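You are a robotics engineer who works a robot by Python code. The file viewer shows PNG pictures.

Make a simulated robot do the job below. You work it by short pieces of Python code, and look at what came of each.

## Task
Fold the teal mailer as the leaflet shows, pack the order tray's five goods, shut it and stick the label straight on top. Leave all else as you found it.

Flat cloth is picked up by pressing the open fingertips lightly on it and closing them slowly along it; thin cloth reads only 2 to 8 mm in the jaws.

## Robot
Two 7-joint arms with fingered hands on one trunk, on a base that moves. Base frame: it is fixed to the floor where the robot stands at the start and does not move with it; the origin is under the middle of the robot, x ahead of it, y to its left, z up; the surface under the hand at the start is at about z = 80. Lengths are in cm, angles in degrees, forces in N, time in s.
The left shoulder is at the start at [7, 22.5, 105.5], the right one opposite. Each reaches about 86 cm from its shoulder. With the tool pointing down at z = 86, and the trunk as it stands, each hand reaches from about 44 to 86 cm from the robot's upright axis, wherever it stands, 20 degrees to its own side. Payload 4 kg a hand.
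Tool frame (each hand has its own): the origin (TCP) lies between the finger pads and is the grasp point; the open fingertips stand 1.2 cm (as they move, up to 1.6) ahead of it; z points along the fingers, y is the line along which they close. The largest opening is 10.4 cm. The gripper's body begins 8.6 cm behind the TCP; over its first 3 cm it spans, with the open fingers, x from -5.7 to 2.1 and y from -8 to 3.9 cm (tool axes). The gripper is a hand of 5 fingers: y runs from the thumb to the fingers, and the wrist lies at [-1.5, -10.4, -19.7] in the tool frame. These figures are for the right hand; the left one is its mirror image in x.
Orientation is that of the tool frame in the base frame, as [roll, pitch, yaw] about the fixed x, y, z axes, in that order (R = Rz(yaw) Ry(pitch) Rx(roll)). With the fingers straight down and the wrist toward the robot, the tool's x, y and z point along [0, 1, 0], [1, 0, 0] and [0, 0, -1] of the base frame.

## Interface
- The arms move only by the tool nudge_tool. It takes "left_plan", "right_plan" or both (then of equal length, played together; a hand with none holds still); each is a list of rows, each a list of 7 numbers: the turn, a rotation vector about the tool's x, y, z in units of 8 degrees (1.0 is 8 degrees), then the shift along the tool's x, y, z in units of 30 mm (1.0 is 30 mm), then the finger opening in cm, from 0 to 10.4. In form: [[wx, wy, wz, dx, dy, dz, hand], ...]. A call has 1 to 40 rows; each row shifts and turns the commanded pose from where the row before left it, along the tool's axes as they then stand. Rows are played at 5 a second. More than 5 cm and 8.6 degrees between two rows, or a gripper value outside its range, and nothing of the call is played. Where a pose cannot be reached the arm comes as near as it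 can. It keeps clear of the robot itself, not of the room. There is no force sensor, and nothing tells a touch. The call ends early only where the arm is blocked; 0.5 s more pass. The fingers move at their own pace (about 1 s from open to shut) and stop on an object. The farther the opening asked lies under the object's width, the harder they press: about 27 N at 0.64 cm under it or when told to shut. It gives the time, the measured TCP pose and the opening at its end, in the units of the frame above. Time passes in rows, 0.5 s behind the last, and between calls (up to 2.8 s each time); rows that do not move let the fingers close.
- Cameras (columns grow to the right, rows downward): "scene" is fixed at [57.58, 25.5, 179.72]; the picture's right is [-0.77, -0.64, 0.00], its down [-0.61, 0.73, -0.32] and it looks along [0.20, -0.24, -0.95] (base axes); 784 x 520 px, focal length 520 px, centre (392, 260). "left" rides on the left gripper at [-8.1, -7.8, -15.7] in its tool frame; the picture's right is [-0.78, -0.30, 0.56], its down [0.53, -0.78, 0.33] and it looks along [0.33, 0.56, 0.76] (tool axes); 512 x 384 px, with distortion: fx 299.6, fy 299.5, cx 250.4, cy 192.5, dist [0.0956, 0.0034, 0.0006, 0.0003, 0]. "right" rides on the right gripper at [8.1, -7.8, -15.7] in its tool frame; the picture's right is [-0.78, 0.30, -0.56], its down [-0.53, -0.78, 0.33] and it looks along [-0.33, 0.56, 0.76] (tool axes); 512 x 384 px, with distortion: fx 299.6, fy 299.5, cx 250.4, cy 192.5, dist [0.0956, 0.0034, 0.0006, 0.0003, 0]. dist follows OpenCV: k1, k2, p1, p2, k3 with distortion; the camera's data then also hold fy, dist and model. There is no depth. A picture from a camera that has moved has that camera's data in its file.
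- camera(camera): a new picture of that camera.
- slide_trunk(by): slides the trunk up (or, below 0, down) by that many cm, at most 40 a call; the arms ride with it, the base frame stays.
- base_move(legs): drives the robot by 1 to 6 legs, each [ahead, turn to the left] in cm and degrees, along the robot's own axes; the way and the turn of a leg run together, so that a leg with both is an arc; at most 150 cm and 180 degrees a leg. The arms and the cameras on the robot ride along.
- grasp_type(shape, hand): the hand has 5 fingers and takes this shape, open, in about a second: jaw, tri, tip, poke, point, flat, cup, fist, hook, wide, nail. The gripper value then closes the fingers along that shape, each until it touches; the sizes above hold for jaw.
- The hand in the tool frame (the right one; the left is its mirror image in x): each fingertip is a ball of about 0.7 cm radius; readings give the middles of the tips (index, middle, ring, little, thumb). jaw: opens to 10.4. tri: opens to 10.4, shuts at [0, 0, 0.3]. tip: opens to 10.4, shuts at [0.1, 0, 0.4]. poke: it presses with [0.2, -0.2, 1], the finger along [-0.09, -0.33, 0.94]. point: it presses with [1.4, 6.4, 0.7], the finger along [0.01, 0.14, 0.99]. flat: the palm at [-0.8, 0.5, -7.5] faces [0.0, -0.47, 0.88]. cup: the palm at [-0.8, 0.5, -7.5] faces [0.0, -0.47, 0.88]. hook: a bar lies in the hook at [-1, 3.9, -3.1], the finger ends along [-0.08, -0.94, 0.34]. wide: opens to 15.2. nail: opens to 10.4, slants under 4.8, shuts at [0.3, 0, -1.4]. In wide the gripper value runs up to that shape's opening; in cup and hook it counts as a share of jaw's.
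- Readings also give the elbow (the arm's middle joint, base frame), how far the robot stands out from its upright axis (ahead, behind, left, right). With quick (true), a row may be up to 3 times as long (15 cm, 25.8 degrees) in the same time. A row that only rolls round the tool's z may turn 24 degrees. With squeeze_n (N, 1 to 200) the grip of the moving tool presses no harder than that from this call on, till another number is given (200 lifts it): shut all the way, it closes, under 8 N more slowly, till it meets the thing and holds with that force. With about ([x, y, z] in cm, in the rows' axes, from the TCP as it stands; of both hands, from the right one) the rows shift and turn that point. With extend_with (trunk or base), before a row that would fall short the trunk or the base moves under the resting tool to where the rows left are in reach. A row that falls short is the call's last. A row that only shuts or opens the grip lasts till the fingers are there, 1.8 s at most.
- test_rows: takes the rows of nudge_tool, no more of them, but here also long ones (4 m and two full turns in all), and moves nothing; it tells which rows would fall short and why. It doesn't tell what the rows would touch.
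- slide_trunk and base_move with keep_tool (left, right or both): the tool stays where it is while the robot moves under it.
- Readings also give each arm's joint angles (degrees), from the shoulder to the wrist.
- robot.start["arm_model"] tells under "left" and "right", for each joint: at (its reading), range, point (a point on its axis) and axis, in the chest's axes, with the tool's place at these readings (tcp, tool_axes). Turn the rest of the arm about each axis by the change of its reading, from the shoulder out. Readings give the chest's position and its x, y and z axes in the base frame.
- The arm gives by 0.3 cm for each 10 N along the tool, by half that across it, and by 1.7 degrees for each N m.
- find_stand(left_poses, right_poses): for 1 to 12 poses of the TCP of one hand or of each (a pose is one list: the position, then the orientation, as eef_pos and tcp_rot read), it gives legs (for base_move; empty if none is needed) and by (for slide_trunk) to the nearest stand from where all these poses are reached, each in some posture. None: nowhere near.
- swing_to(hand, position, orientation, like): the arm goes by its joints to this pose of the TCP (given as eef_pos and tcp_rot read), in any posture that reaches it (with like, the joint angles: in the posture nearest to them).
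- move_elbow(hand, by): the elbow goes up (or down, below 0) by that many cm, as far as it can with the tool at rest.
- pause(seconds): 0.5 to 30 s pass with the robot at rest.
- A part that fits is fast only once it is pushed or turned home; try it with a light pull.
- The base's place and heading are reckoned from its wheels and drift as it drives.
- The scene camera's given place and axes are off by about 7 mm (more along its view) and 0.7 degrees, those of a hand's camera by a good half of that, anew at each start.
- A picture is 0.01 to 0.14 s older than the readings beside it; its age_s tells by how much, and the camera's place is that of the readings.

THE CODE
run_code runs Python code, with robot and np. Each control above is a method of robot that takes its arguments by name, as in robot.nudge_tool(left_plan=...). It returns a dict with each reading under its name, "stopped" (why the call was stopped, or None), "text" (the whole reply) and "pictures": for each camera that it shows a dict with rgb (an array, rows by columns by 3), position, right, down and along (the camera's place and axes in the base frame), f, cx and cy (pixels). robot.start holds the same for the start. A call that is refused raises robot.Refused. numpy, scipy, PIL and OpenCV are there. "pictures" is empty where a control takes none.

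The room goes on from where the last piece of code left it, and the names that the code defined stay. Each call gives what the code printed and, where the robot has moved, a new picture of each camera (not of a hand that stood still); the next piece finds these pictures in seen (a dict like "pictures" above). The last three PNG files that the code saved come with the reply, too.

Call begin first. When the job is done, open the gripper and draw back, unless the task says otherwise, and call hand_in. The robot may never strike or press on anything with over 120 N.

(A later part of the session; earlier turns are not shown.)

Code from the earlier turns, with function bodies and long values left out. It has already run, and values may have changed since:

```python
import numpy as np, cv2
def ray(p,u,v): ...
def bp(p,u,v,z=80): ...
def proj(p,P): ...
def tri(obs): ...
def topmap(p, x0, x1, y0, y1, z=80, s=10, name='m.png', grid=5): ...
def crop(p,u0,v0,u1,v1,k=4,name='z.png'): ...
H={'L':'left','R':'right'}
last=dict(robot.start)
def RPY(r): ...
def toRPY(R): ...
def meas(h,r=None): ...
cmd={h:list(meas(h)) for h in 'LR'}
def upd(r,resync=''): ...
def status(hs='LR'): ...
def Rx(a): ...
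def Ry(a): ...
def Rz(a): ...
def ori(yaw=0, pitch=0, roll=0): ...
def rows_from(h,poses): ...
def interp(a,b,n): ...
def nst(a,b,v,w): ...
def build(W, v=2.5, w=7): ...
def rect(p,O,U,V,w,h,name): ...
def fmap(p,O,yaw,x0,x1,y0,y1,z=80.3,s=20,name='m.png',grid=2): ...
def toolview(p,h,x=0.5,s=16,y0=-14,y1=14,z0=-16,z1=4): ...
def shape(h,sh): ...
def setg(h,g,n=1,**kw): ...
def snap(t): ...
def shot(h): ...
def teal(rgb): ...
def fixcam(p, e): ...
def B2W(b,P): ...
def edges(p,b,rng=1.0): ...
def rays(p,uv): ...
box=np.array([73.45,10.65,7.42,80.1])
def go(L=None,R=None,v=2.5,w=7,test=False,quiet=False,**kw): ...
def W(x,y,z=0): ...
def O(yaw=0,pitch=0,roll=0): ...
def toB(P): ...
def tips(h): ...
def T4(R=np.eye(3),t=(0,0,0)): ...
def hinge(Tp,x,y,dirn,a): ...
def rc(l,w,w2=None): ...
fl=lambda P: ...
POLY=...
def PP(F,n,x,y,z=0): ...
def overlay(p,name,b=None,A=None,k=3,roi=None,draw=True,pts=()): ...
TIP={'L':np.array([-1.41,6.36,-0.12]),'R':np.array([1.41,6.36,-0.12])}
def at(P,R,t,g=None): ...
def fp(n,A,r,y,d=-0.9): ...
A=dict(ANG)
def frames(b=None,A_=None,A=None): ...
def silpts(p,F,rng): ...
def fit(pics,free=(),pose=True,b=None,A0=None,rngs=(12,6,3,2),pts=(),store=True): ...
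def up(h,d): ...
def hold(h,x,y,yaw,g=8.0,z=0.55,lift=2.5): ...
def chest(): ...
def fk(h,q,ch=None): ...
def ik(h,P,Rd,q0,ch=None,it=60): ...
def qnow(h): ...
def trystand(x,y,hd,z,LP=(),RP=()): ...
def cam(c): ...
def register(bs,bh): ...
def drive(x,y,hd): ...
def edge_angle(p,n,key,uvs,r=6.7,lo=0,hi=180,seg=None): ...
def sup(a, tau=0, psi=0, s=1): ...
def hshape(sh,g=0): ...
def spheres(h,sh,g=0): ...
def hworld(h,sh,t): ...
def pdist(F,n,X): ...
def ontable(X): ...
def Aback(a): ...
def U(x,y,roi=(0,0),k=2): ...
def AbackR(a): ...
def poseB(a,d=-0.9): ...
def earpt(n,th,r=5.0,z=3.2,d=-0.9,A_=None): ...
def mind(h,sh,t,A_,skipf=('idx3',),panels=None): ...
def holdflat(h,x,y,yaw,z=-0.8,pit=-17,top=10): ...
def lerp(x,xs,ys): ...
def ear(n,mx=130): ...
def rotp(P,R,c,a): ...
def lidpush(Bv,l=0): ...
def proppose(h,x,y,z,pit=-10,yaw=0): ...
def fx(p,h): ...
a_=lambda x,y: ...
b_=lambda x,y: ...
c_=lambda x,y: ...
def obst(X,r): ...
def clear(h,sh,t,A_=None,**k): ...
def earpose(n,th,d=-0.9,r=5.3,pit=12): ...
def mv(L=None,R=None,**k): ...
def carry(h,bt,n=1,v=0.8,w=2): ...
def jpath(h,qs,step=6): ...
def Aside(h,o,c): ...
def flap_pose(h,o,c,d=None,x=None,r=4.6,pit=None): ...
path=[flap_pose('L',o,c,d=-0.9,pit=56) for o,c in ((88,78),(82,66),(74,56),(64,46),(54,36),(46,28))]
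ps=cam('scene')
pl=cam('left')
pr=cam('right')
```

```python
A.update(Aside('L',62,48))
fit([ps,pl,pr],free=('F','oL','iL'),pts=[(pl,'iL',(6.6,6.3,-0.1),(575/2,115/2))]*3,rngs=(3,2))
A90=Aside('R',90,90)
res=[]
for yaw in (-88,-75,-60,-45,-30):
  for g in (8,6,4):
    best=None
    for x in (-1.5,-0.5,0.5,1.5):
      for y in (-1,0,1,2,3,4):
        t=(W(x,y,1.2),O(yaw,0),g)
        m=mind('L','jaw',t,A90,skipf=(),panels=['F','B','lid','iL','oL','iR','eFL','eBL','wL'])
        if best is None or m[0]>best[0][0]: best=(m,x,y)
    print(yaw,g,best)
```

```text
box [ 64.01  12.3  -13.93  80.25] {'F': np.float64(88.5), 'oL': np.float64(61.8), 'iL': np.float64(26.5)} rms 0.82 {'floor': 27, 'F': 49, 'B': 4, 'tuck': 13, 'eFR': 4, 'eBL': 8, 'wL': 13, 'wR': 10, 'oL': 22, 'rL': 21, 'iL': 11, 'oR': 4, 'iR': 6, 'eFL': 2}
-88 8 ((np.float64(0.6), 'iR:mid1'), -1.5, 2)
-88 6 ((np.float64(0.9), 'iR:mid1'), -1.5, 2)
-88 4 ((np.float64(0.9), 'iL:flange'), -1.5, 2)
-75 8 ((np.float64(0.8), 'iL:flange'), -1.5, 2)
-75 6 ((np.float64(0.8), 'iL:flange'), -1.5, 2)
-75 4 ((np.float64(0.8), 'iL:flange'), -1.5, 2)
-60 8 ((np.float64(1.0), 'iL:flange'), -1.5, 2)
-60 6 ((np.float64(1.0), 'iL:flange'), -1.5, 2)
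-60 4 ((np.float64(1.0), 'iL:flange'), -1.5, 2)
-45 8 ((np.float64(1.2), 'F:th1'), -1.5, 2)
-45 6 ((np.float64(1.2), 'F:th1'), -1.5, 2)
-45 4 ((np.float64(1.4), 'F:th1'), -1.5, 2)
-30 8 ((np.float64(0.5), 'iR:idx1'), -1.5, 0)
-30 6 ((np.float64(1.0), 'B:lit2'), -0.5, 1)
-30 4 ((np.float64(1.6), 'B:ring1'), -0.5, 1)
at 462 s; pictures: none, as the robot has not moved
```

```python
def fpR(o,c,**k):
    return flap_pose('R',o,c,x=lerp(o,[8,25],[-5.4,-4.6]),**k)
seq=[(0,0),(10,2),(25,6),(45,12),(70,18),(90,22),(90,60),(90,90)]
tL=(W(-1,2,1.2),O(-60,0),8)
for o,c in seq:
    t=fpR(o,c); clear('R','point',t,Aside('R',o,c),other=('L','jaw',tL),lab=(o,c)); print('   ',t[0],t[0]+t[1]@[-1.5,-10.4,-19.7])
```

```text
(0, 0) R iR:idx2 0.0,idx3 0.0
    [50.18 -9.74 73.13] [28.21 -5.84 72.42]
(10, 2) R iR:idx2 -0.1,idx3 -0.1
    [50.16 -9.84 75.51] [28.18 -5.93 75.14]
(25, 6) R iR:idx2 -0.2,idx3 -0.2
    [50.9  -9.28 79.1 ] [28.92 -5.37 79.25]
(45, 12) R iR:idx2 -0.1,idx3 -0.1
    [51.35 -6.75 83.31] [29.39 -2.85 84.15]
(70, 18) R iR:idx2 0.2,idx3 0.2
    [52.38 -1.76 86.59] [30.46  2.13 88.3 ]
(90, 22) R iR:idx3 0.1,idx2 0.3
    [53.38  2.93 87.15] [31.52  6.8  89.54]
(90, 60) R iR:idx3 0.2
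    [54.06  5.7  85.55] [32.2   9.57 87.94]
(90, 90) R iR:idx3 0.2
    [54.35  6.87 83.25] [32.49 10.74 85.65]
at 462 s; pictures: none, as the robot has not moved
```

```python
print({k:v for k,v in last.items() if 'stand' in k or 'out' in k or 'robot' in k})
RP=[fpR(o,c) for o,c in seq]
qm=np.array(qnow('L')); print(qm,qnow('R'))
def tstand(xb,yb,hb,z,LP,RP,qL,qR):
    p=W(xb,yb); hd=box[2]+hb; ch=(np.array([p[0],p[1],z]),Rz(hd)); print('stand',np.round(p[:2],1),round(hd,1),z)
    for h,PS,q in (('L',LP,qL),('R',RP,qR)):
        q=np.array(q,float)
        for t in PS:
            q,e,pts=ik(h,t[0],t[1],q,ch); print(' ',h,'err %.1f'%e,np.round(q).astype(int),'elb',np.round(pts[3]),'wall %.0f'%(pts[3][1]+.245*pts[3][0]),'wr(base)',np.round((pts[5]-[p[0],p[1],0])@Rz(hd)))
print(robot.start['arm_model']['left'])
print(robot.start['arm_model']['right'])
```

```text
{'robot x, y, heading': [22.82, 7.18, -1.5], 'stands out': [46.3, 27.0, 39.2, 41.7], "right joints allow a turn about the tool's z of": [110.0, -180.0], "left joints allow a turn about the tool's z of": [300.0, -40.0], 'right hand out of reach, approached as far as the arm can': 'row 1', 'left hand out of reach, approached as far as the arm can': 'row 7 (row 7: joint 4 at its end (1 is at the shoulder); short by 2.4 cm and 2.0 degrees)'}
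[ -38.     7.3   13.3  104.8  148.1  -33.6 -137.2] [ 36.2  25.1 -71.4 101.6  47.7 -54.2  -9.7]
{'at': [41.11, 33.48, -5.18, 118.77, 37.64, -114.79, 21.41], 'range': [[-66.0, 170.0], [-23.0, 147.0], [-147.0, 147.0], [2.0, 144.0], [-164.0, 164.0], [-115.0, 115.0], [-172.0, 172.0]], 'point': [[6.98, 15.5, 0.01], [6.98, 22.5, 0.01], [12.41, 27.96, -6.21], [26.65, 40.55, -19.49], [32.55, 38.15, -11.63], [41.46, 31.17, 6.15], [44.77, 31.17, 1.76]], 'axis': [[0.0, -1.0, 0.0], [0.7534, 0.0, 0.6576], [-0.5485, -0.5516, 0.6284], [0.2933, -0.8307, -0.4732], [-0.4224, 0.3315, -0.8436], [-0.2916, -0.931, -0.2198], [-0.602, 0.0, 0.7985]], 'slides': [False, False, False, False, False, False, False], 'tcp': [51.91, 29.67, -13.57], 'tool_axes': [[0.0, 1.0, 0.0], [1.0, 0.0, 0.0002], [0.0002, 0.0, -1.0]]}
{'at': [77.22, 36.58, -42.54, 116.64, 58.53, -115.17, 56.24], 'range': [[-66.0, 170.0], [-23.0, 147.0], [-147.0, 147.0], [2.0, 144.0], [-164.0, 164.0], [-115.0, 115.0], [-172.0, 172.0]], 'point': [[6.98, -15.5, 0.01], [6.98, -22.5, 0.01], [14.73, -28.4, -1.75], [33.94, -41.09, -4.59], [37.28, -34.2, 2.03], [40.35, -18.34, 15.57], [43.66, -18.34, 11.17]], 'axis': [[0.0, -1.0, 0.0], [-0.221, 0.0, -0.9753], [0.7831, -0.596, -0.1775], [-0.2788, -0.5916, 0.7565], [0.1458, 0.7525, 0.6423], [0.664, -0.5557, 0.5003], [0.6018, 0.0, -0.7987]], 'slides': [False, False, False, False, False, False, False], 'tcp': [50.8, -16.84, -4.16], 'tool_axes': [[0.0001, 1.0, 0.0], [1.0, -0.0001, 0.0], [0.0, 0.0, -1.0]]}
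at 462 s; pictures: none, as the robot has not moved
```

```python
qLf=[-38,7,13,105,148,-34,-137]; qH=[36,25,-71,101,48,-54,-10]
print(toB([22.82,7.18,80]))
for st in ((-38.8,14.9,-12.4),(-44,8,0),(-48,0,0),(-44,8,10)):
    tstand(*st,126.5,[tL],RP[::2]+RP[-1:],qH,qLf)
```

```text
[-38.75 -14.88  -0.25]
stand [29.9 36.1] -26.3 126.5
  L err 0.0 [ 26  21 -67 107  19 -63  24] elb [64. 56. 99.] wall 71 wr(base) [ 34.   4. 101.]
  R err 0.0 [ -18    8   19   61  153  -66 -148] elb [16. 12. 95.] wall 16 wr(base) [ 17. -38.  72.]
  R err 0.0 [ -27    8   18   83  151  -51 -141] elb [12. 14. 97.] wall 17 wr(base) [ 17. -38.  79.]
  R err 0.0 [ -40    3   11  110  145  -32 -138] elb [  7.  19. 100.] wall 21 wr(base) [ 15. -30.  88.]
  R err 0.0 [ -43   -5    4  112  140  -31 -144] elb [  8.  25. 101.] wall 27 wr(base) [ 14. -23.  88.]
  R err 0.0 [ -42   -8    5  107  141  -34 -148] elb [ 10.  26. 101.] wall 28 wr(base) [ 13. -22.  86.]
stand [23.2 30.7] -13.9 126.5
  L err 0.0 [ 34  19 -68  98  34 -57   7] elb [ 55.  55. 101.] wall 69 wr(base) [ 39.   4. 101.]
  R err 0.0 [ -22   -1   25   66  155  -62 -154] elb [14. 10. 95.] wall 13 wr(base) [ 14. -34.  72.]
  R err 0.0 [ -30   -3   23   87  153  -48 -148] elb [10. 12. 97.] wall 14 wr(base) [ 14. -34.  79.]
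  R err 0.0 [ -42  -10   14  112  146  -30 -146] elb [  6.  17. 101.] wall 19 wr(base) [ 14. -26.  88.]
  R err 0.0 [ -43  -19    7  111  141  -30 -154] elb [  8.  22. 102.] wall 24 wr(base) [ 14. -18.  88.]
  R err 0.0 [ -41  -21    8  106  142  -34 -157] elb [  9.  23. 102.] wall 25 wr(base) [ 14. -17.  86.]
stand [17.4 23.9] -13.9 126.5
  L err 0.0 [ 36  29 -65  97  47 -52  -3] elb [ 51.  54. 103.] wall 66 wr(base) [ 43.  12. 101.]
  R err 0.0 [ -19   -9   22   68  152  -58 -161] elb [11.  7. 95.] wall 10 wr(base) [ 18. -26.  72.]
  R err 0.0 [ -27  -11   18   88  149  -44 -155] elb [ 8.  9. 97.] wall 11 wr(base) [ 18. -26.  79.]
  R err 0.0 [ -37  -18    6  110  141  -27 -154] elb [  4.  14. 100.] wall 15 wr(base) [ 18. -18.  88.]
  R err 0.1 [ -38  -23   -3  106  150  -26 -172] elb [  5.  17. 101.] wall 18 wr(base) [ 18. -10.  88.]
  R err 0.7 [ -36  -23   -2  100  149  -29 -172] elb [  6.  17. 101.] wall 18 wr(base) [ 18. -10.  85.]
stand [23.2 30.7] -3.9 126.5
  L err 0.0 [ 37   9 -72  90  38 -57   0] elb [ 52.  54. 101.] wall 67 wr(base) [ 39.  -3. 101.]
  R err 0.0 [ -27   -3   33   66  160  -65 -155] elb [15.  9. 96.] wall 13 wr(base) [  7. -36.  72.]
  R err 0.0 [ -35   -6   31   87  159  -51 -150] elb [11. 11. 99.] wall 14 wr(base) [  8. -36.  79.]
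  R err 0.0 [ -46  -15   22  113  152  -35 -149] elb [  7.  17. 103.] wall 19 wr(base) [  9. -28.  88.]
  R err 0.0 [ -48  -17    9  113  163  -31 -169] elb [  7.  19. 104.] wall 20 wr(base) [ 10. -20.  88.]
  R err 0.0 [ -46  -18    9  107  163  -34 -171] elb [  8.  19. 103.] wall 21 wr(base) [ 11. -19.  86.]
at 462 s; pictures: none, as the robot has not moved
```

```python
pL=cmd['L'][0].copy()
mv(L=[(pL+[-1,3,4],None,None),(np.array([62,42,100.]),ori(-14,35),None),(np.array([62,40,107.]),ori(-14,25),None)],v=2.5)
mv(R=[up('R',1.5),up('R',4)],v=1.0,quiet=True)
mv(R=[up('R',8),(cmd['R'][0]+[-4,-8,24],None,None)],v=2.5)
ps=cam('scene'); fit([ps],free=('oL',),store=False)
```

```text
left hand would fall short: row 9, 10, 11, 12 (row 9: joint 1, 5 at its end (1 is at the shoulder); short by 0.7 cm and 1.0 degrees; the last pose is in reach with the trunk moved by 5.0 cm; with extend_with the robot looks for a place from which the rows are in reach)
left fingertips at the last pose, as now bent (base frame): [[67.1, 37.2, 109.6], [59.2, 41.5, 111.8], [59.1, 43.2, 112.1], [59.2, 44.4, 112.6], [63.2, 37.8, 110.7]]

Traceback (most recent call last):
  File "code103", line 2, in <module>
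    mv(L=[(pL+[-1,3,4],None,None),(np.array([62,42,100.]),ori(-14,35),None),(np.array([62,40,107.]),ori(-14,25),None)],v=2.5)
    ~~^^^^^^^^^^^^^^^^^^^^^^^^^^^^^^^^^^^^^^^^^^^^^^^^^^^^^^^^^^^^^^^^^^^^^^^^^^^^^^^^^^^^^^^^^^^^^^^^^^^^^^^^^^^^^^^^^^^^^^^
  File "code72", line 6, in mv
    if not ok: print(f.getvalue()); raise RuntimeError('not in reach')
                                    ^^^^^^^^^^^^^^^^^^^^^^^^^^^^^^^^^^
RuntimeError: not in reach
at 462 s; pictures: scene
```

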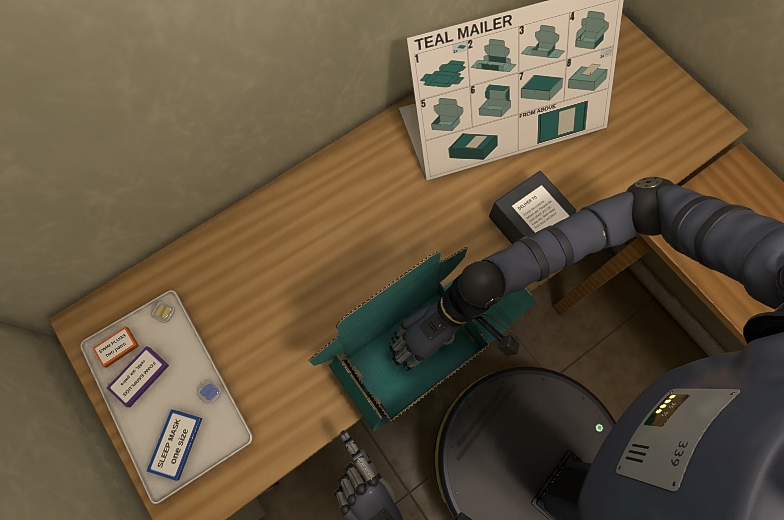

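```python
mv(L=[(pL+[-1,3,4],None,None),(np.array([70,44,95.]),None,None),(np.array([73,45,102.]),None,None)],v=2.5)
mv(R=[up('R',1.5),up('R',4)],v=1.0,quiet=True)
mv(R=[up('R',8),(cmd['R'][0]+[-5,-8,22],None,None)],v=2.5)
ps=cam('scene'); fit([ps],free=('oL',),store=False); print(last['stands out'])
```

```text
L pos [ 72.85  44.96 101.88] rpy [123.9  -0.1  76.3] open 0.0 err [-0.15 -0.04 -0.12] 0.3 q [-30, 40, 21, 115, 138, -11, -93] elb [21.0, 52.0, 104.0]
R pos [ 57.93   1.86 106.74] rpy [-179.9   -0.1  164.1] open 7.69 err [-0.04 -0.29 -0.01] 0.2 q [55, 40, -53, 136, 74, -81, 8] elb [51.0, -36.0, 113.0]
box [ 64.08  12.59 -14.01  80.25] {'oL': np.float64(64.9)} rms 0.36 {'floor': 18, 'F': 41, 'tuck': 16, 'eFR': 5, 'eBR': 1, 'wL': 12, 'wR': 13, 'oL': 13, 'rL': 20, 'iL': 10, 'oR': 7, 'iR': 5}
[53.1, 27.0, 51.5, 50.1]
at 469 s; pictures: scene, right, left
```

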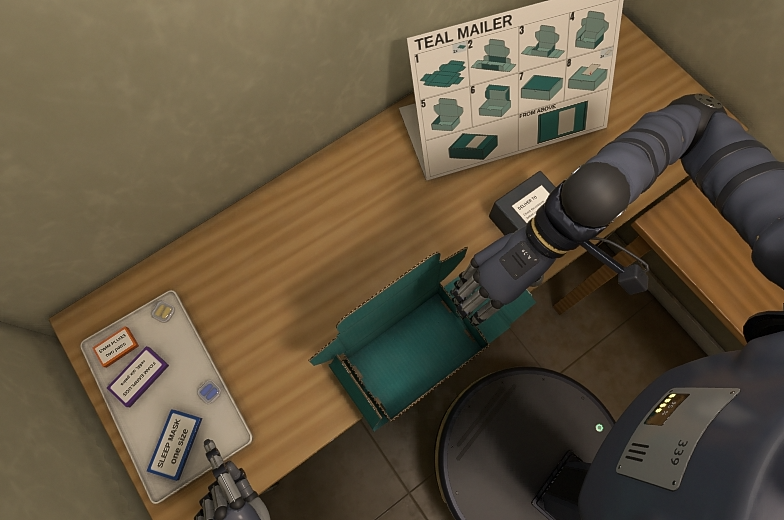

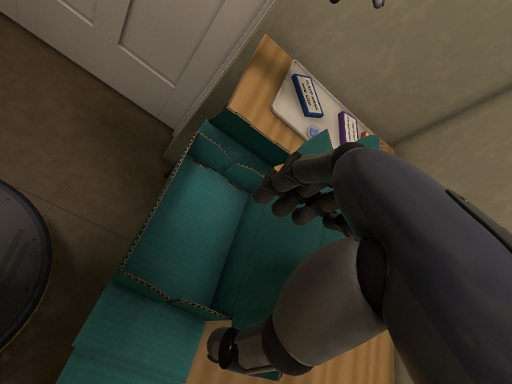

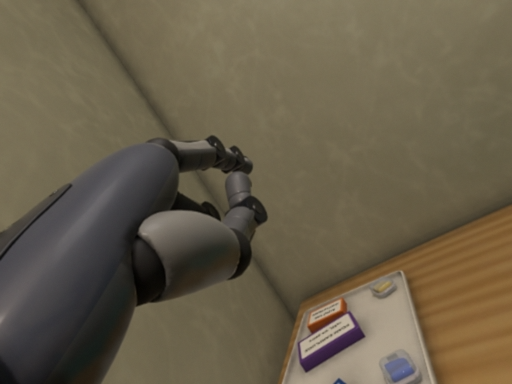

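```python
r=upd(robot.slide_trunk(by=8),'LR'); print(last['chest position']); status()
def swingcheck(h,P,R,like):
    q1,e,_=ik(h,P,R,np.array(like,float)); q0=np.array(qnow(h)); print('target q',np.round(q1),'err %.1f'%e)
    for s in np.linspace(0,1,7):
        o=fk(h,q0*(1-s)+q1*s); print('  tcp',np.round(o[0]),'elb',np.round(o[2][3]),'wr',np.round(o[2][5]))
    return q1
q1=swingcheck('L',np.array([62,22,114.]),ori(-50,0),[45,35,-53,130,50,-85,30])
```

```text
[23.02, 7.45, 134.75]
L pos [ 73.    44.96 109.67] rpy [124.   -0.1  76.4] open 0.0 err [0. 0. 0.] 0.0 q [-30, 40, 21, 115, 139, -11, -94] elb [21.0, 52.0, 112.0]
R pos [ 57.97   1.87 114.72] rpy [-179.9   -0.1  164.1] open 7.69 err [0. 0. 0.] 0.0 q [55, 40, -53, 136, 74, -80, 8] elb [51.0, -36.0, 121.0]
target q [ 41.  60. -38. 140.  69. -77.  18.] err 0.0
  tcp [ 73.  45. 110.] elb [ 21.  52. 112.] wr [ 52.  52. 112.]
  tcp [ 73.  32. 115.] elb [ 26.  53. 112.] wr [ 56.  47. 116.]
  tcp [ 70.  23. 118.] elb [ 31.  54. 112.] wr [ 59.  42. 120.]
  tcp [ 66.  18. 118.] elb [ 35.  55. 114.] wr [ 60.  38. 124.]
  tcp [ 63.  17. 116.] elb [ 39.  56. 116.] wr [ 59.  35. 128.]
  tcp [ 61.  18. 114.] elb [ 42.  56. 119.] wr [ 58.  33. 131.]
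  tcp [ 62.  22. 114.] elb [ 44.  57. 122.] wr [ 56.  31. 134.]
at 471 s; pictures: scene, right, left
```

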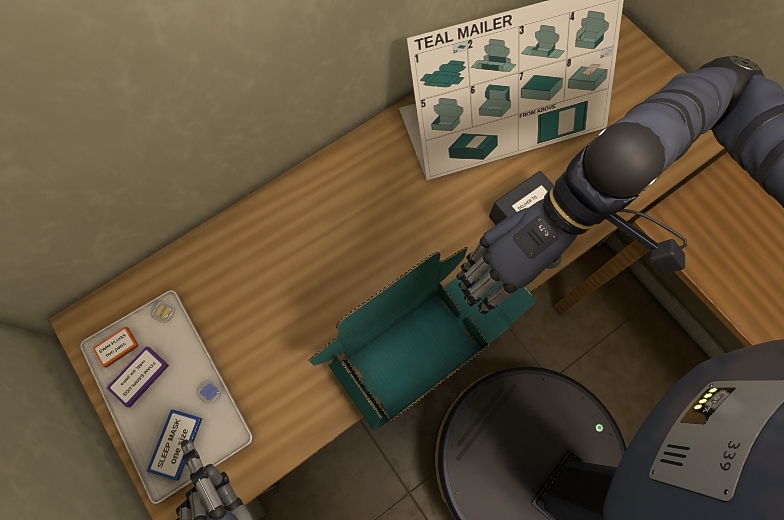

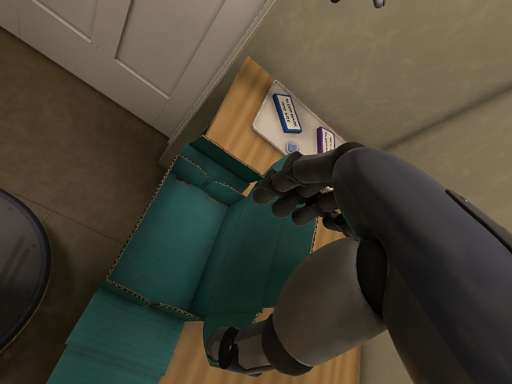

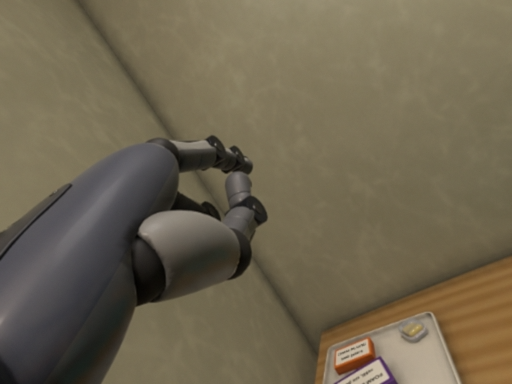

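```python
qR1=swingcheck('R',np.array([61,-19,104.]),ori(0,56),[-40,5,12,125,145,-25,-135])
q1=swingcheck('L',np.array([60,18,110.]),ori(-50,0),[40,40,-53,130,50,-80,25])
```

```text
target q [ -44.    4.    9.  131.  142.   -8. -133.] err 0.0
  tcp [ 58.   2. 115.] elb [ 51. -36. 121.] wr [ 57.  -9. 134.]
  tcp [ 53.   8. 117.] elb [ 48. -33. 114.] wr [ 57.  -9. 131.]
  tcp [ 52.  12. 121.] elb [ 42. -30. 108.] wr [ 56. -10. 126.]
  tcp [ 56.  10. 125.] elb [ 34. -27. 104.] wr [ 55. -12. 121.]
  tcp [ 62.   4. 124.] elb [ 25. -24. 103.] wr [ 52. -14. 116.]
  tcp [ 65.  -7. 116.] elb [ 16. -20. 105.] wr [ 47. -17. 110.]
  tcp [ 61. -19. 104.] elb [  8. -17. 110.] wr [ 39. -20. 106.]
target q [ 38.  53. -46. 142.  55. -78.  25.] err 0.0
  tcp [ 73.  45. 110.] elb [ 21.  52. 112.] wr [ 52.  52. 112.]
  tcp [ 73.  31. 114.] elb [ 25.  52. 111.] wr [ 56.  46. 115.]
  tcp [ 69.  21. 115.] elb [ 30.  53. 111.] wr [ 58.  41. 118.]
  tcp [ 64.  15. 115.] elb [ 35.  53. 112.] wr [ 59.  36. 122.]
  tcp [ 60.  14. 113.] elb [ 39.  54. 114.] wr [ 58.  32. 125.]
  tcp [ 59.  15. 111.] elb [ 43.  54. 116.] wr [ 57.  29. 128.]
  tcp [ 60.  18. 110.] elb [ 45.  55. 119.] wr [ 54.  27. 130.]
at 471 s; pictures: none, as the robot has not moved
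```

```python
def swing(h,P,R,like=None):
    a=dict(hand=H[h],position=[float(v) for v in P],orientation=[float(v) for v in toRPY(R)])
    if like is not None: a['like']=[float(v) for v in like]
    r=upd(robot.swing_to(**a),h); status(h); return r
swing('R',[61,-19,104.],ori(0,56),qR1)
swing('L',[60,18,110.],ori(-50,0),q1)
shape('R','point'); shape('L','jaw'); setg('L',8.0)
print(last['stands out'],last['chest position'])
```

```text
R pos [ 60.9  -18.99 104.04] rpy [123.9   0.1  89.9] open 7.69 err [0. 0. 0.] 0.0 q [-44, 2, 10, 131, 135, -9, -127] elb [8.0, -16.0, 109.0]
L pos [ 60.01  17.99 109.95] rpy [-180.     0.2   40.1] open 0.0 err [0. 0. 0.] 0.0 q [38, 52, -46, 142, 55, -78, 24] elb [45.0, 55.0, 119.0]
[43.9, 27.0, 55.4, 32.7] [23.01, 7.46, 134.72]
at 482 s; pictures: scene, right, left
```

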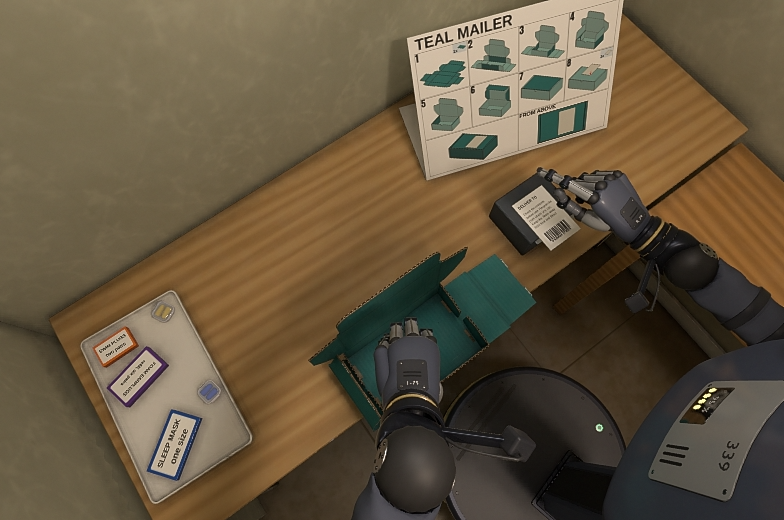

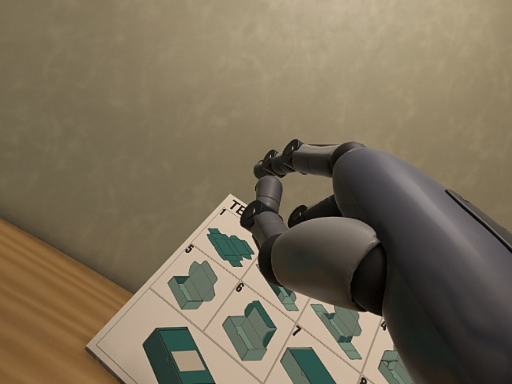

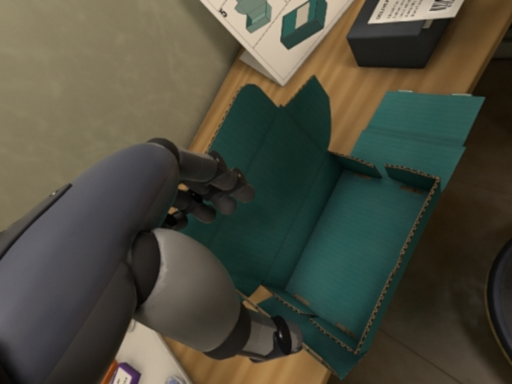

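```python
mv(L=(np.array([63,5,107.]),ori(-45,0),8.0))
r=upd(robot.move_elbow(hand='left',by=-6)); status('L')
e=np.array(last['left_elbow'][:2])-[22.8,7.2]; e=Rz(-25)[:2,:2]@e+[29,35.3]; print(e,e[1]+.245*e[0], last['stands out'])
```

```text
L pos [ 62.97   5.03 106.9 ] rpy [180.    0.   44.6] open 8.32 err [-0.03  0.03 -0.1 ] 0.4 q [43, 24, -60, 128, 35, -88, 35] elb [53.0, 41.0, 113.0]
L pos [ 62.99   5.02 106.92] rpy [179.9  -0.3  45. ] open 8.32 err [-0.01  0.02 -0.08] 0.3 q [29, 14, -46, 128, 26, -98, 20] elb [48.0, 36.0, 107.0]
[63.7  50.72] 66.32680159156796 [47.4, 27.0, 36.7, 32.7]
at 484 s; pictures: scene, left
```

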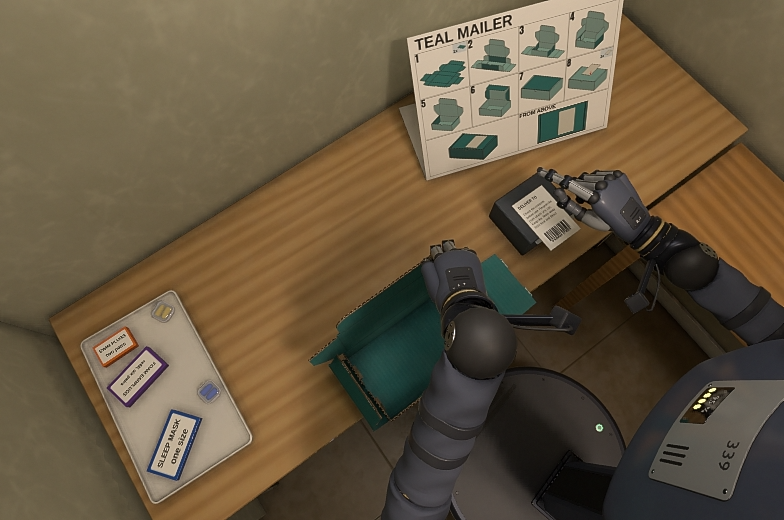

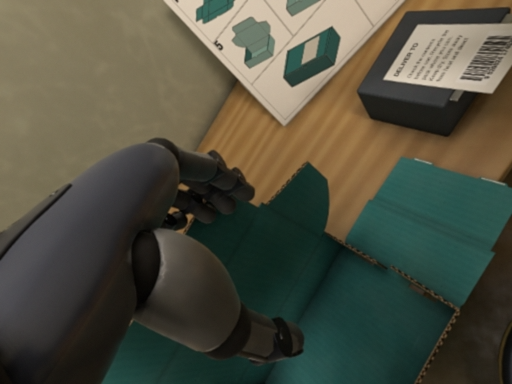

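```python
drive(28.5,34.5,-26)
ps=cam('scene'); pl=cam('left'); pr=cam('right')
bs,_=fit([ps],free=('oL',),store=False)
overlay(pl,'l.png',A=A,k=2)
```

```text
[[0, 79.75516273645053], [27.90420756803533, 0], [0, -104.25516273645053]]
[28.3, 35.13, -23.3] [28.5, 34.89, 134.73]
L pos [ 64.71  17.73 107.07] rpy [180.   -0.1  23. ] open 8.32 err [0. 0. 0.] 0.0 q [29, 14, -46, 128, 26, -98, 20] elb [62.0, 52.0, 107.0]
R pos [ 53.91  -3.72 103.96] rpy [123.8   0.1  67.8] open 9.58 err [0. 0. 0.] 0.0 q [-43, 2, 9, 131, 134, -9, -126] elb [6.0, 19.0, 110.0]
box [ 64.    12.36 -13.87  80.25] {'oL': np.float64(57.9)} rms 0.34 {'floor': 16, 'F': 36, 'B': 1, 'tuck': 14, 'eFR': 4, 'eBL': 1, 'wL': 13, 'wR': 13, 'iL': 2, 'oR': 8, 'iR': 16}
l.png roi (0, 0, 512, 384) k 2
at 494 s; pictures: scene, right, left, l.png
```

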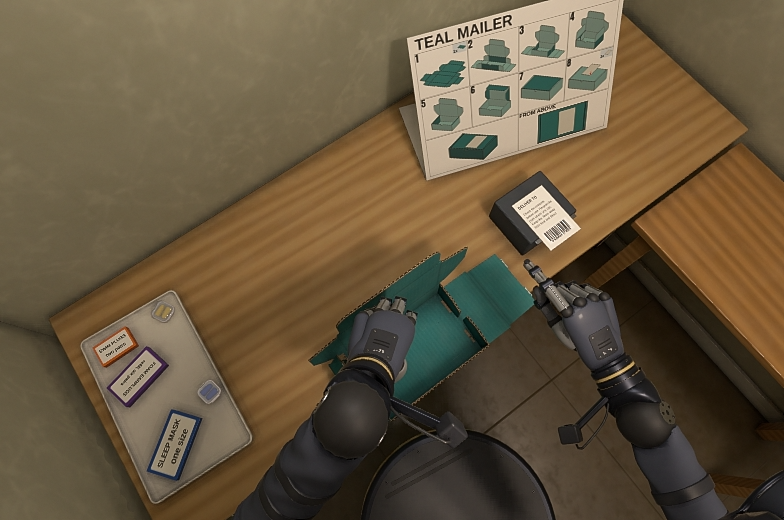

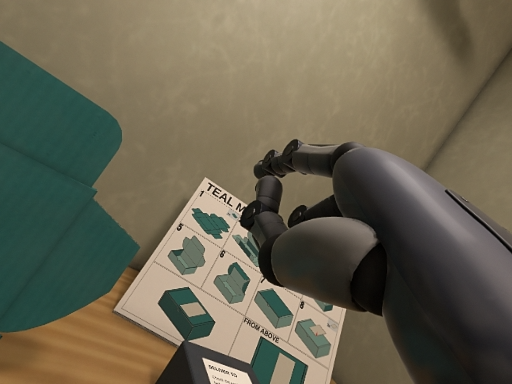

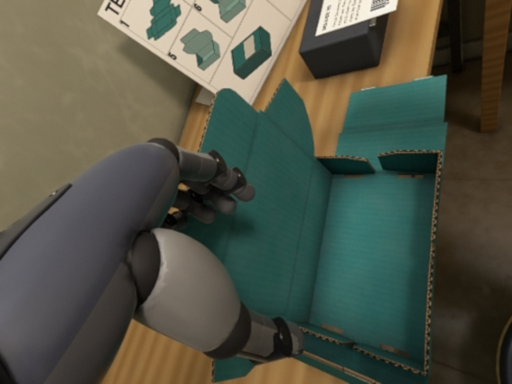

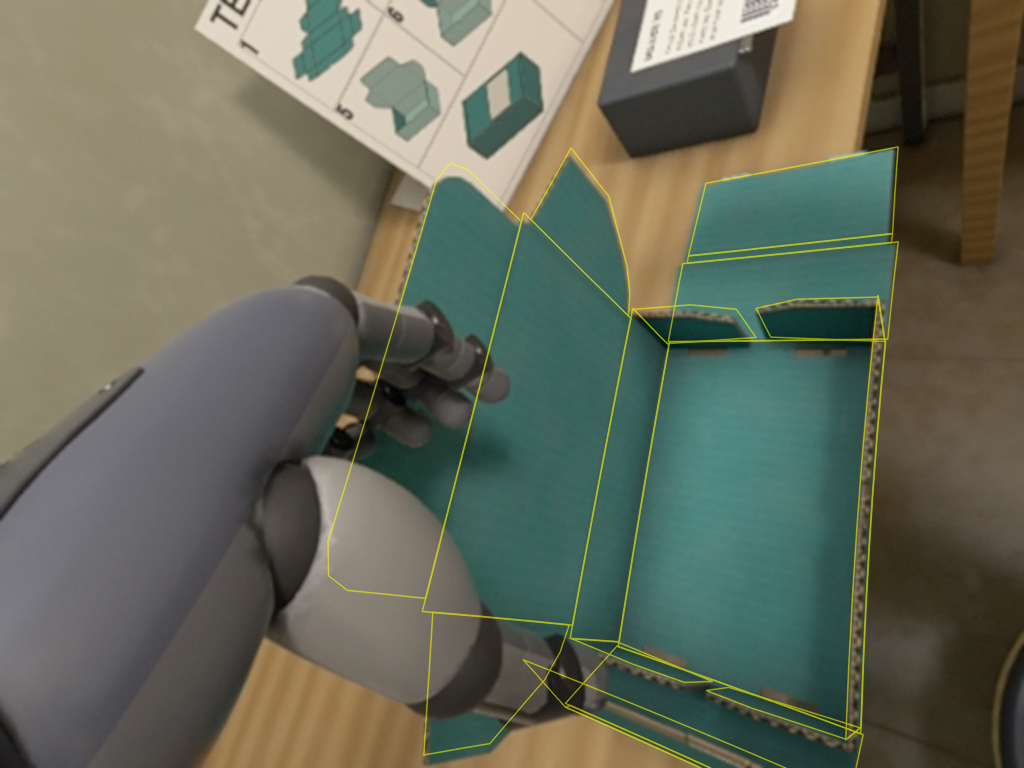

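```python
print(last['text'][:700]); print(last['stopped'])
bh,_=fit([pl,pr],store=False)
```

```text
clock: 494.0
left_eef_pos: [64.71, 17.73, 107.07]
left_tcp_rot: [-180.0, -0.1, 23.0]
left_opening: 8.32
left_shape: jaw
left_fingertips: [[-0.59, 4.69, 0.38], [1.13, 4.71, 0.36], [2.7, 4.81, 0.12], [4.26, 4.64, -1.36], [0.01, -4.84, 0.29]]
left_joint angles: [29.4, 14.0, -46.3, 127.9, 26.2, -97.7, 19.9]
left_elbow: [62.29, 52.1, 107.29]
right_eef_pos: [53.91, -3.72, 103.96]
right_tcp_rot: [123.8, 0.1, 67.8]
right_opening: 9.58
right_shape: point
right_fingertips: [[1.39, 6.26, 0.08], [-1.08, -0.68, -5.71], [-2.47, -1.01, -6.3], [-3.74, -0.97, -6.62], [1.73, 3.01, -2.77]]
right_joint angles: [-43.4, 2.4, 9.4, 130.9, 134.4, -8.7, -126.1]
right_elbow: [5.85, 18.57, 109.5]
trunk travel left (dow
None
box [ 64.57  12.16 -14.89  80.25] {} rms 0.46 {'floor': 18, 'F': 17, 'tuck': 1, 'wR': 17, 'rL': 5, 'iL': 5, 'oR': 6, 'iR': 20}
at 494 s; pictures: none, as the robot has not moved
```

```python
print(bp(ps,(51,319),80),bp(ps,(150,517),80))
mv(L=(W(-3,2,24),O(-60,0),8.0),R=(np.array([48,-6,98.]),O(0,60),None))
r=upd(robot.slide_trunk(by=-8.2),'LR'); print(last['chest position']); status()
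ps=cam('scene'); pl=cam('left'); pr=cam('right')
bs,_=fit([ps],store=False); bh,_=fit([pl,pr],free=('F','B','lid','wR'),store=False)
overlay(pl,'l.png',b=bh,A=A,k=2);overlay(pr,'r.png',b=bh,A=A,k=2)
```

```text
Traceback (most recent call last):
  File "code111", line 1, in <module>
    print(bp(ps,(51,319),80),bp(ps,(150,517),80))
          ~~^^^^^^^^^^^^^^^^
  File "code2", line 14, in bp
    o,d=ray(p,u,v); return o+d*(z-o[2])/d[2]
        ~~~^^^^^^^
  File "code2", line 10, in ray
    x,y=(u-p['cx'])/p['f'],(v-p['cy'])/p['f']
         ~^~~~~~~~
TypeError: unsupported operand type(s) for -: 'tuple' and 'float'
at 494 s; pictures: none, as the robot has not moved
```

```python
print(bp(ps,51,319,80),bp(ps,150,517,80))
mv(L=(W(-3,2,24),O(-60,0),8.0),R=(np.array([48,-6,98.]),O(0,60),None))
r=upd(robot.slide_trunk(by=-8.2),'LR'); print(last['chest position']); status()
ps=cam('scene'); pl=cam('left'); pr=cam('right')
bs,_=fit([ps],store=False); bh,_=fit([pl,pr],free=('F','B','lid','wR'),store=False)
overlay(pl,'l.png',b=bh,A=A,k=2);overlay(pr,'r.png',b=bh,A=A,k=2)
```

```text
[123.13  52.28  80.  ] [81.94 63.81 80.  ]
L pos [ 61.58  15.12 104.24] rpy [-179.8   -0.4   16.1] open 8.32 err [ 0.    0.16 -0.01] 0.4 q [28, 12, -52, 124, 25, -92, 16] elb [61.0, 51.0, 107.0]
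R pos [47.99 -6.21 97.94] rpy [119.8  -0.1  76.3] open 9.58 err [-0.01 -0.21 -0.06] 0.3 q [-44, 2, 23, 113, 144, -39, -129] elb [5.0, 18.0, 110.0]
[28.58, 35.09, 126.6]
L pos [61.61 15.25 96.07] rpy [-179.8   -0.2   16.1] open 8.32 err [0. 0. 0.] 0.0 q [28, 12, -52, 124, 24, -92, 16] elb [61.0, 51.0, 98.0]
R pos [48.02 -6.08 89.73] rpy [119.9   0.   76.2] open 9.58 err [0. 0. 0.] 0.0 q [-44, 2, 23, 114, 144, -38, -129] elb [5.0, 18.0, 101.0]
box [ 64.    12.27 -13.91  80.25] {} rms 0.34 {'floor': 13, 'F': 30, 'B': 4, 'tuck': 13, 'eFR': 3, 'eBL': 5, 'wL': 13, 'wR': 12, 'oL': 6, 'rL': 12, 'iL': 7, 'oR': 6, 'iR': 19}
box [ 63.65  12.51 -13.3   80.25] {'F': np.float64(88.5), 'B': np.float64(88.0), 'lid': np.float64(-8.4), 'wR': np.float64(8.2)} rms 0.38 {'floor': 12, 'F': 12, 'eBL': 2, 'wR': 8, 'oR': 16, 'iR': 38, 'B': 4, 'eBR': 4}
l.png roi (0, 0, 512, 384) k 2
r.png roi (0, 0, 512, 384) k 2
at 497 s; pictures: scene, right, left, l.png, r.png
```

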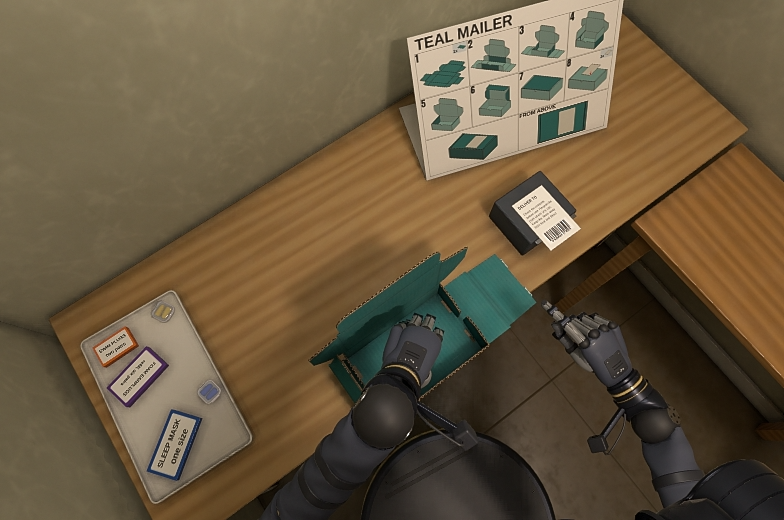

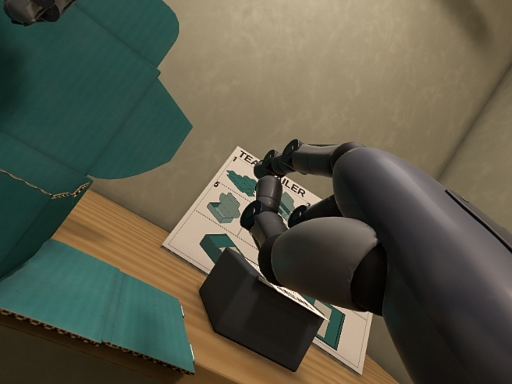

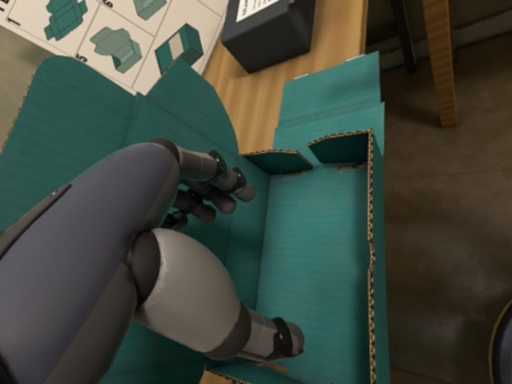

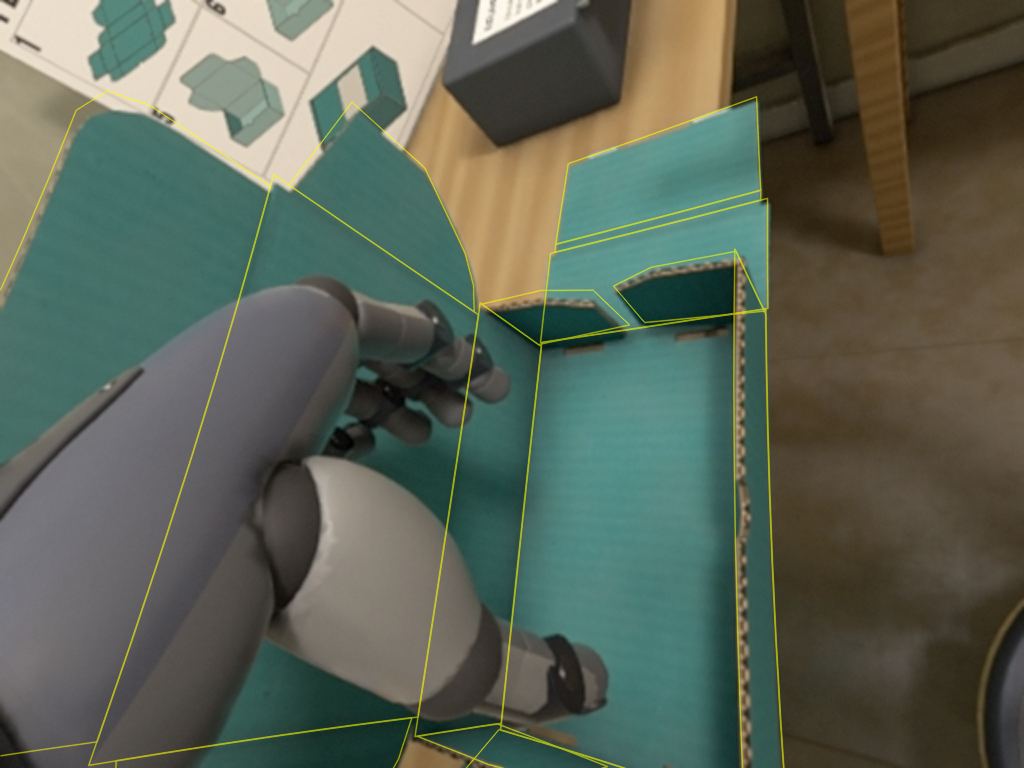

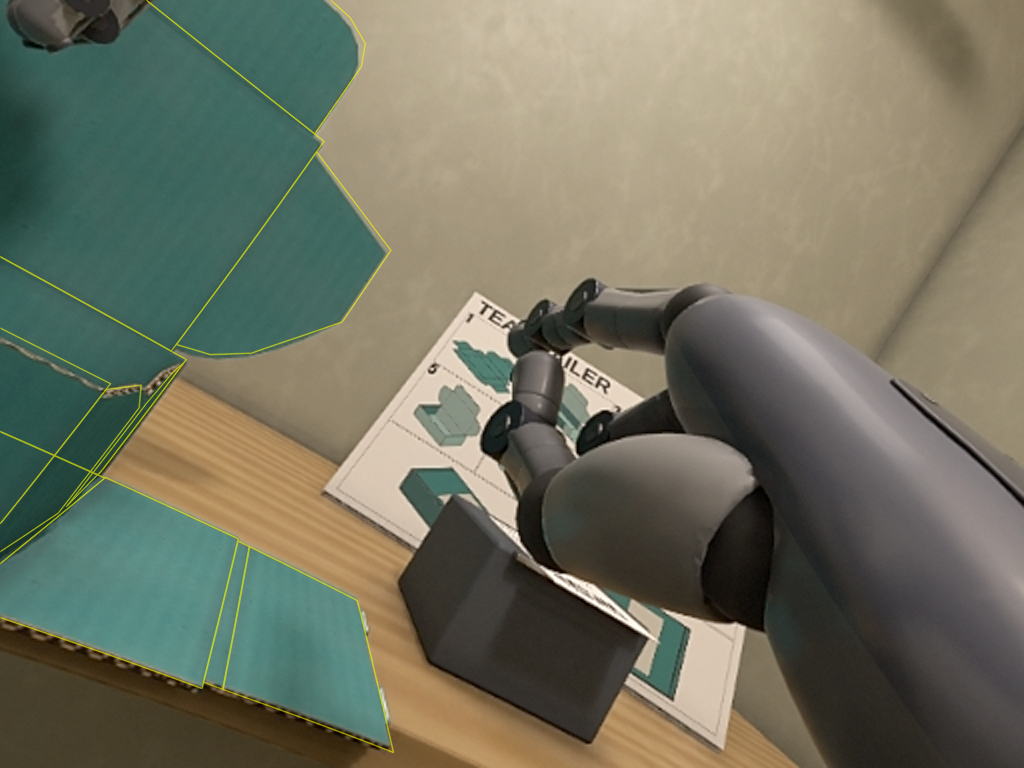

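```python
bh,_=fit([pl,pr],free=('B',),store=False)
register(bs,bh)
tL=(W(-1,2,1.2),O(-60,0),8)
for z in (12,8,4,1.2): print(z,mind('L','jaw',(W(-1,1.6,z),O(-60,0),8),A,skipf=(),panels=[n for n in POLY if n!='floor']))
```

```text
box [ 63.65  12.51 -13.3   80.25] {'B': np.float64(88.1)} rms 0.39 {'floor': 12, 'F': 12, 'eBL': 2, 'wR': 8, 'oR': 16, 'iR': 38, 'B': 4, 'eBR': 4}
scene shift [-0.35  0.24  0.62  0.  ]
12 (np.float64(1.4), 'lid:lit2')
8 (np.float64(1.2), 'lid:lit2')
4 (np.float64(1.1), 'B:lit2')
1.2 (np.float64(1.0), 'B:lit2')
at 497 s; pictures: none, as the robot has not moved
```

```python
mv(L=[(W(-1.3,1.6,13),O(-60,0),8),(W(-1.2,1.6,3),)],v=1.8,quiet=True)
mv(L=(W(-1.2,1.6,0.5),),v=0.7)
t0=fpR(0,0); pre=(t0[0]+Rz(box[2])@[-3,0,-0.5],t0[1],None)
mv(R=[(pre[0]+Rz(box[2])@[-1,0,8],t0[1],None),pre],v=2)
ps=cam('scene'); pl=cam('left'); pr=cam('right')
fit([pl,pr],store=False)
overlay(pl,'l.png',A=A,k=2);overlay(pr,'r.png',A=A,k=2,pts=[t0[0]+t0[1]@TIP['R']])
print(toB(tips('R')[0]))
```

```text
L pos [62.68 13.92 81.38] rpy [179.4   0.1  16.6] open 8.13 err [-0.17 -0.43  0.63] 0.6 q [18, 15, -56, 106, 17, -65, 11] elb [57.0, 55.0, 96.0]
R pos [47.17 -9.09 72.63] rpy [116.    0.1  76.7] open 9.58 err [ 0.02 -0.1   0.  ] 0.1 q [-21, 4, 27, 61, 148, -70, -147] elb [16.0, 13.0, 96.0]
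box [ 64.07  13.53 -13.49  80.25] {} rms 0.22 {'floor': 13, 'F': 14, 'eBR': 5, 'oR': 3, 'iR': 5}
l.png roi (0, 0, 512, 384) k 2
r.png roi (0, 0, 512, 384) k 2
[ -8.25 -23.41  -2.03]
at 502 s; pictures: scene, right, left, l.png, r.png
```

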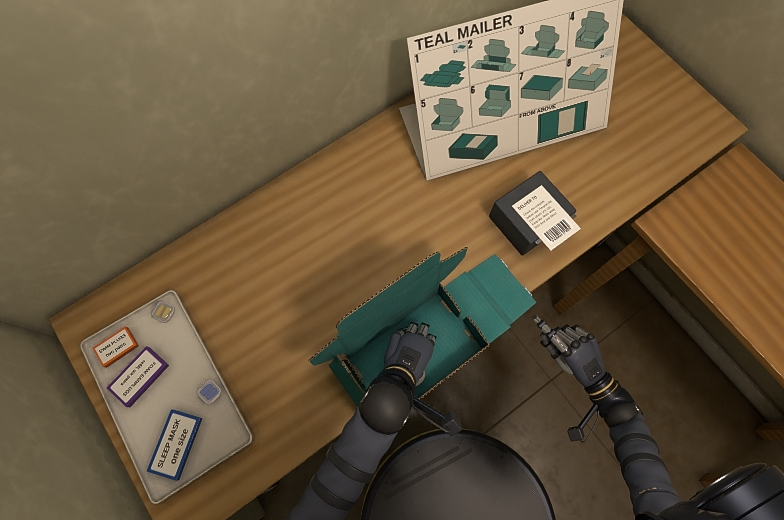

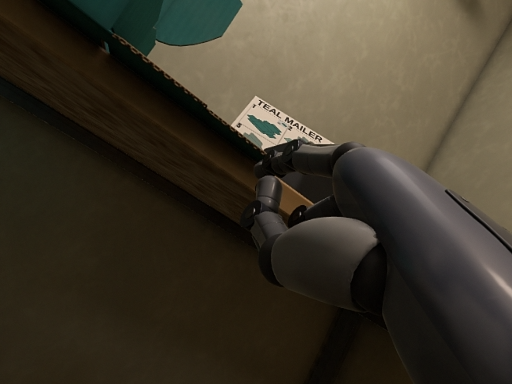

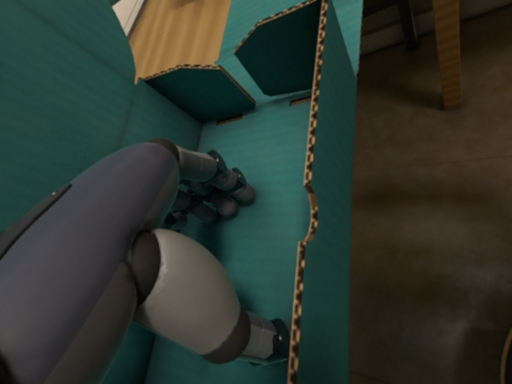

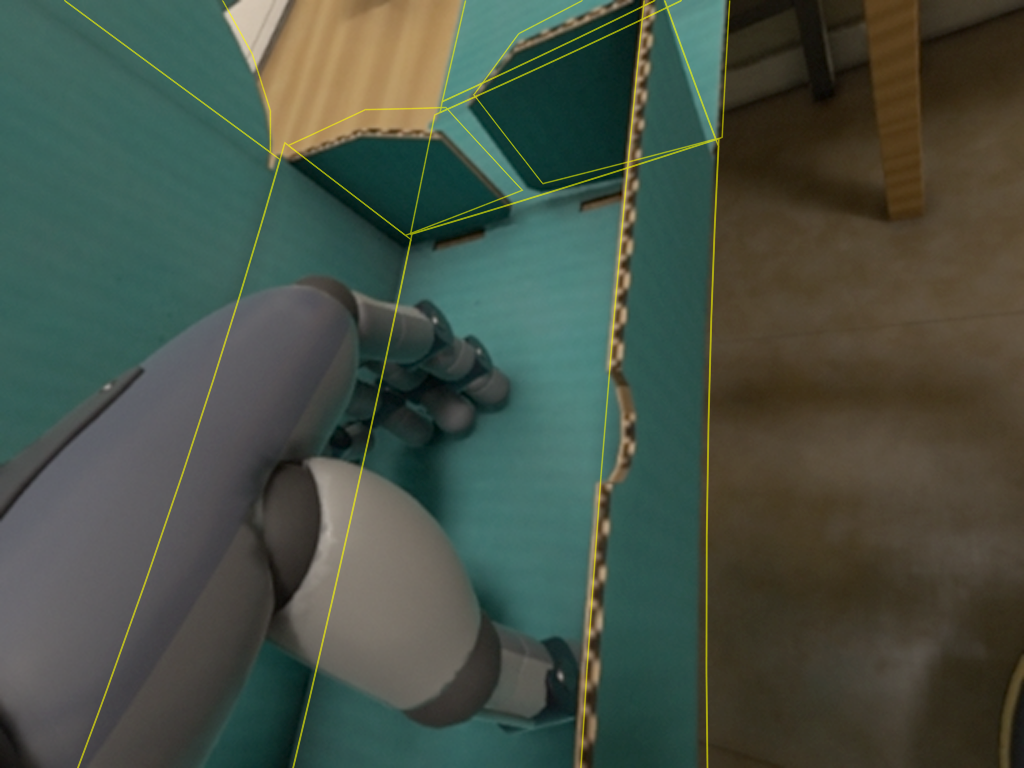

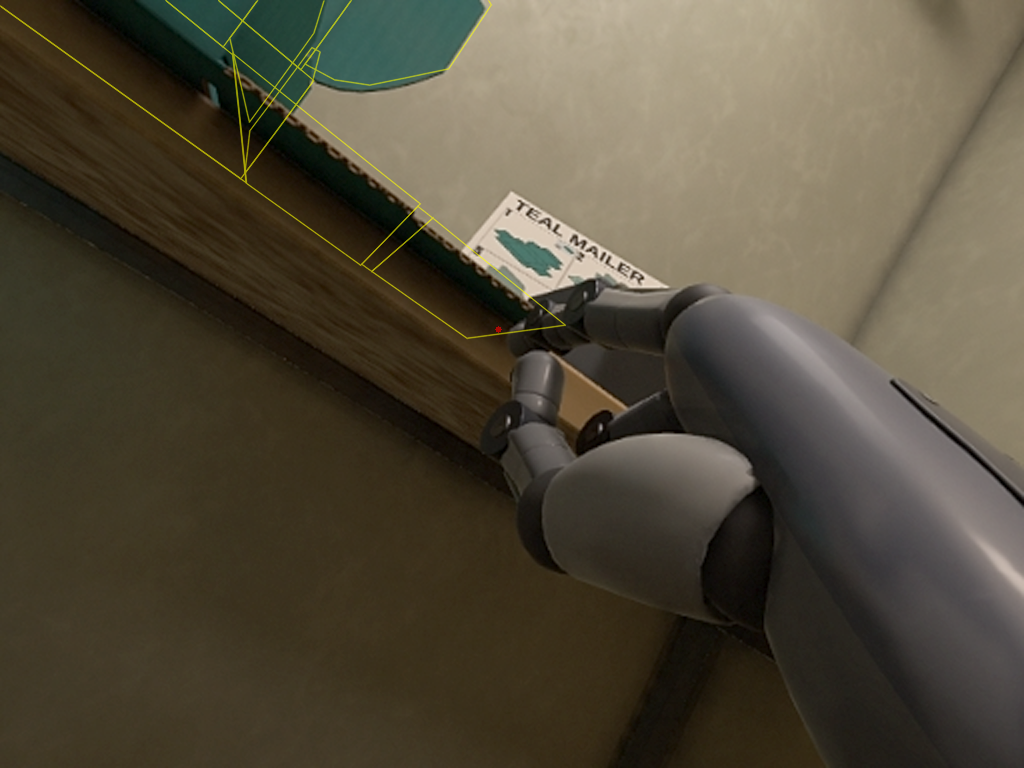

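```python
fit([ps],store=False)
mv(R=[fpR(0,0)],v=0.8,quiet=True)
mv(R=[fpR(o,c) for o,c in ((4,1),(8,2),(15,4),(25,6),(35,9),(45,12))],v=0.9)
A.update(Aside('R',45,12))
ps=cam('scene'); pl=cam('left'); pr=cam('right')
fit([ps,pr],free=('oR','iR'),store=False)
overlay(ps,'s.png',A=A,k=4);overlay(pr,'r.png',A=A,k=2)
```

```text
box [ 63.65  12.5  -13.29  80.25] {} rms 0.32 {'floor': 14, 'F': 32, 'B': 3, 'tuck': 13, 'eFR': 3, 'eBL': 5, 'wL': 11, 'wR': 12, 'oL': 7, 'rL': 14, 'iL': 7, 'oR': 5, 'iR': 19}
R pos [50.97 -6.75 83.29] rpy [120.   -0.3  76.6] open 0.0 err [-0.24 -0.08 -0.02] 0.3 q [-34, 0, 21, 98, 142, -44, -134] elb [10.0, 17.0, 98.0]
box [ 63.69  12.52 -13.02  80.25] {'oR': np.float64(42.9), 'iR': np.float64(9.9)} rms 0.31 {'floor': 14, 'F': 32, 'B': 6, 'tuck': 13, 'eFR': 3, 'eBL': 5, 'wL': 13, 'wR': 13, 'oL': 7, 'rL': 14, 'iL': 7, 'oR': 14, 'iR': 23, 'eBR': 4}
s.png roi (274, 210, 564, 466) k 4
r.png roi (0, 0, 512, 384) k 2
at 508 s; pictures: scene, right, s.png, r.png
```

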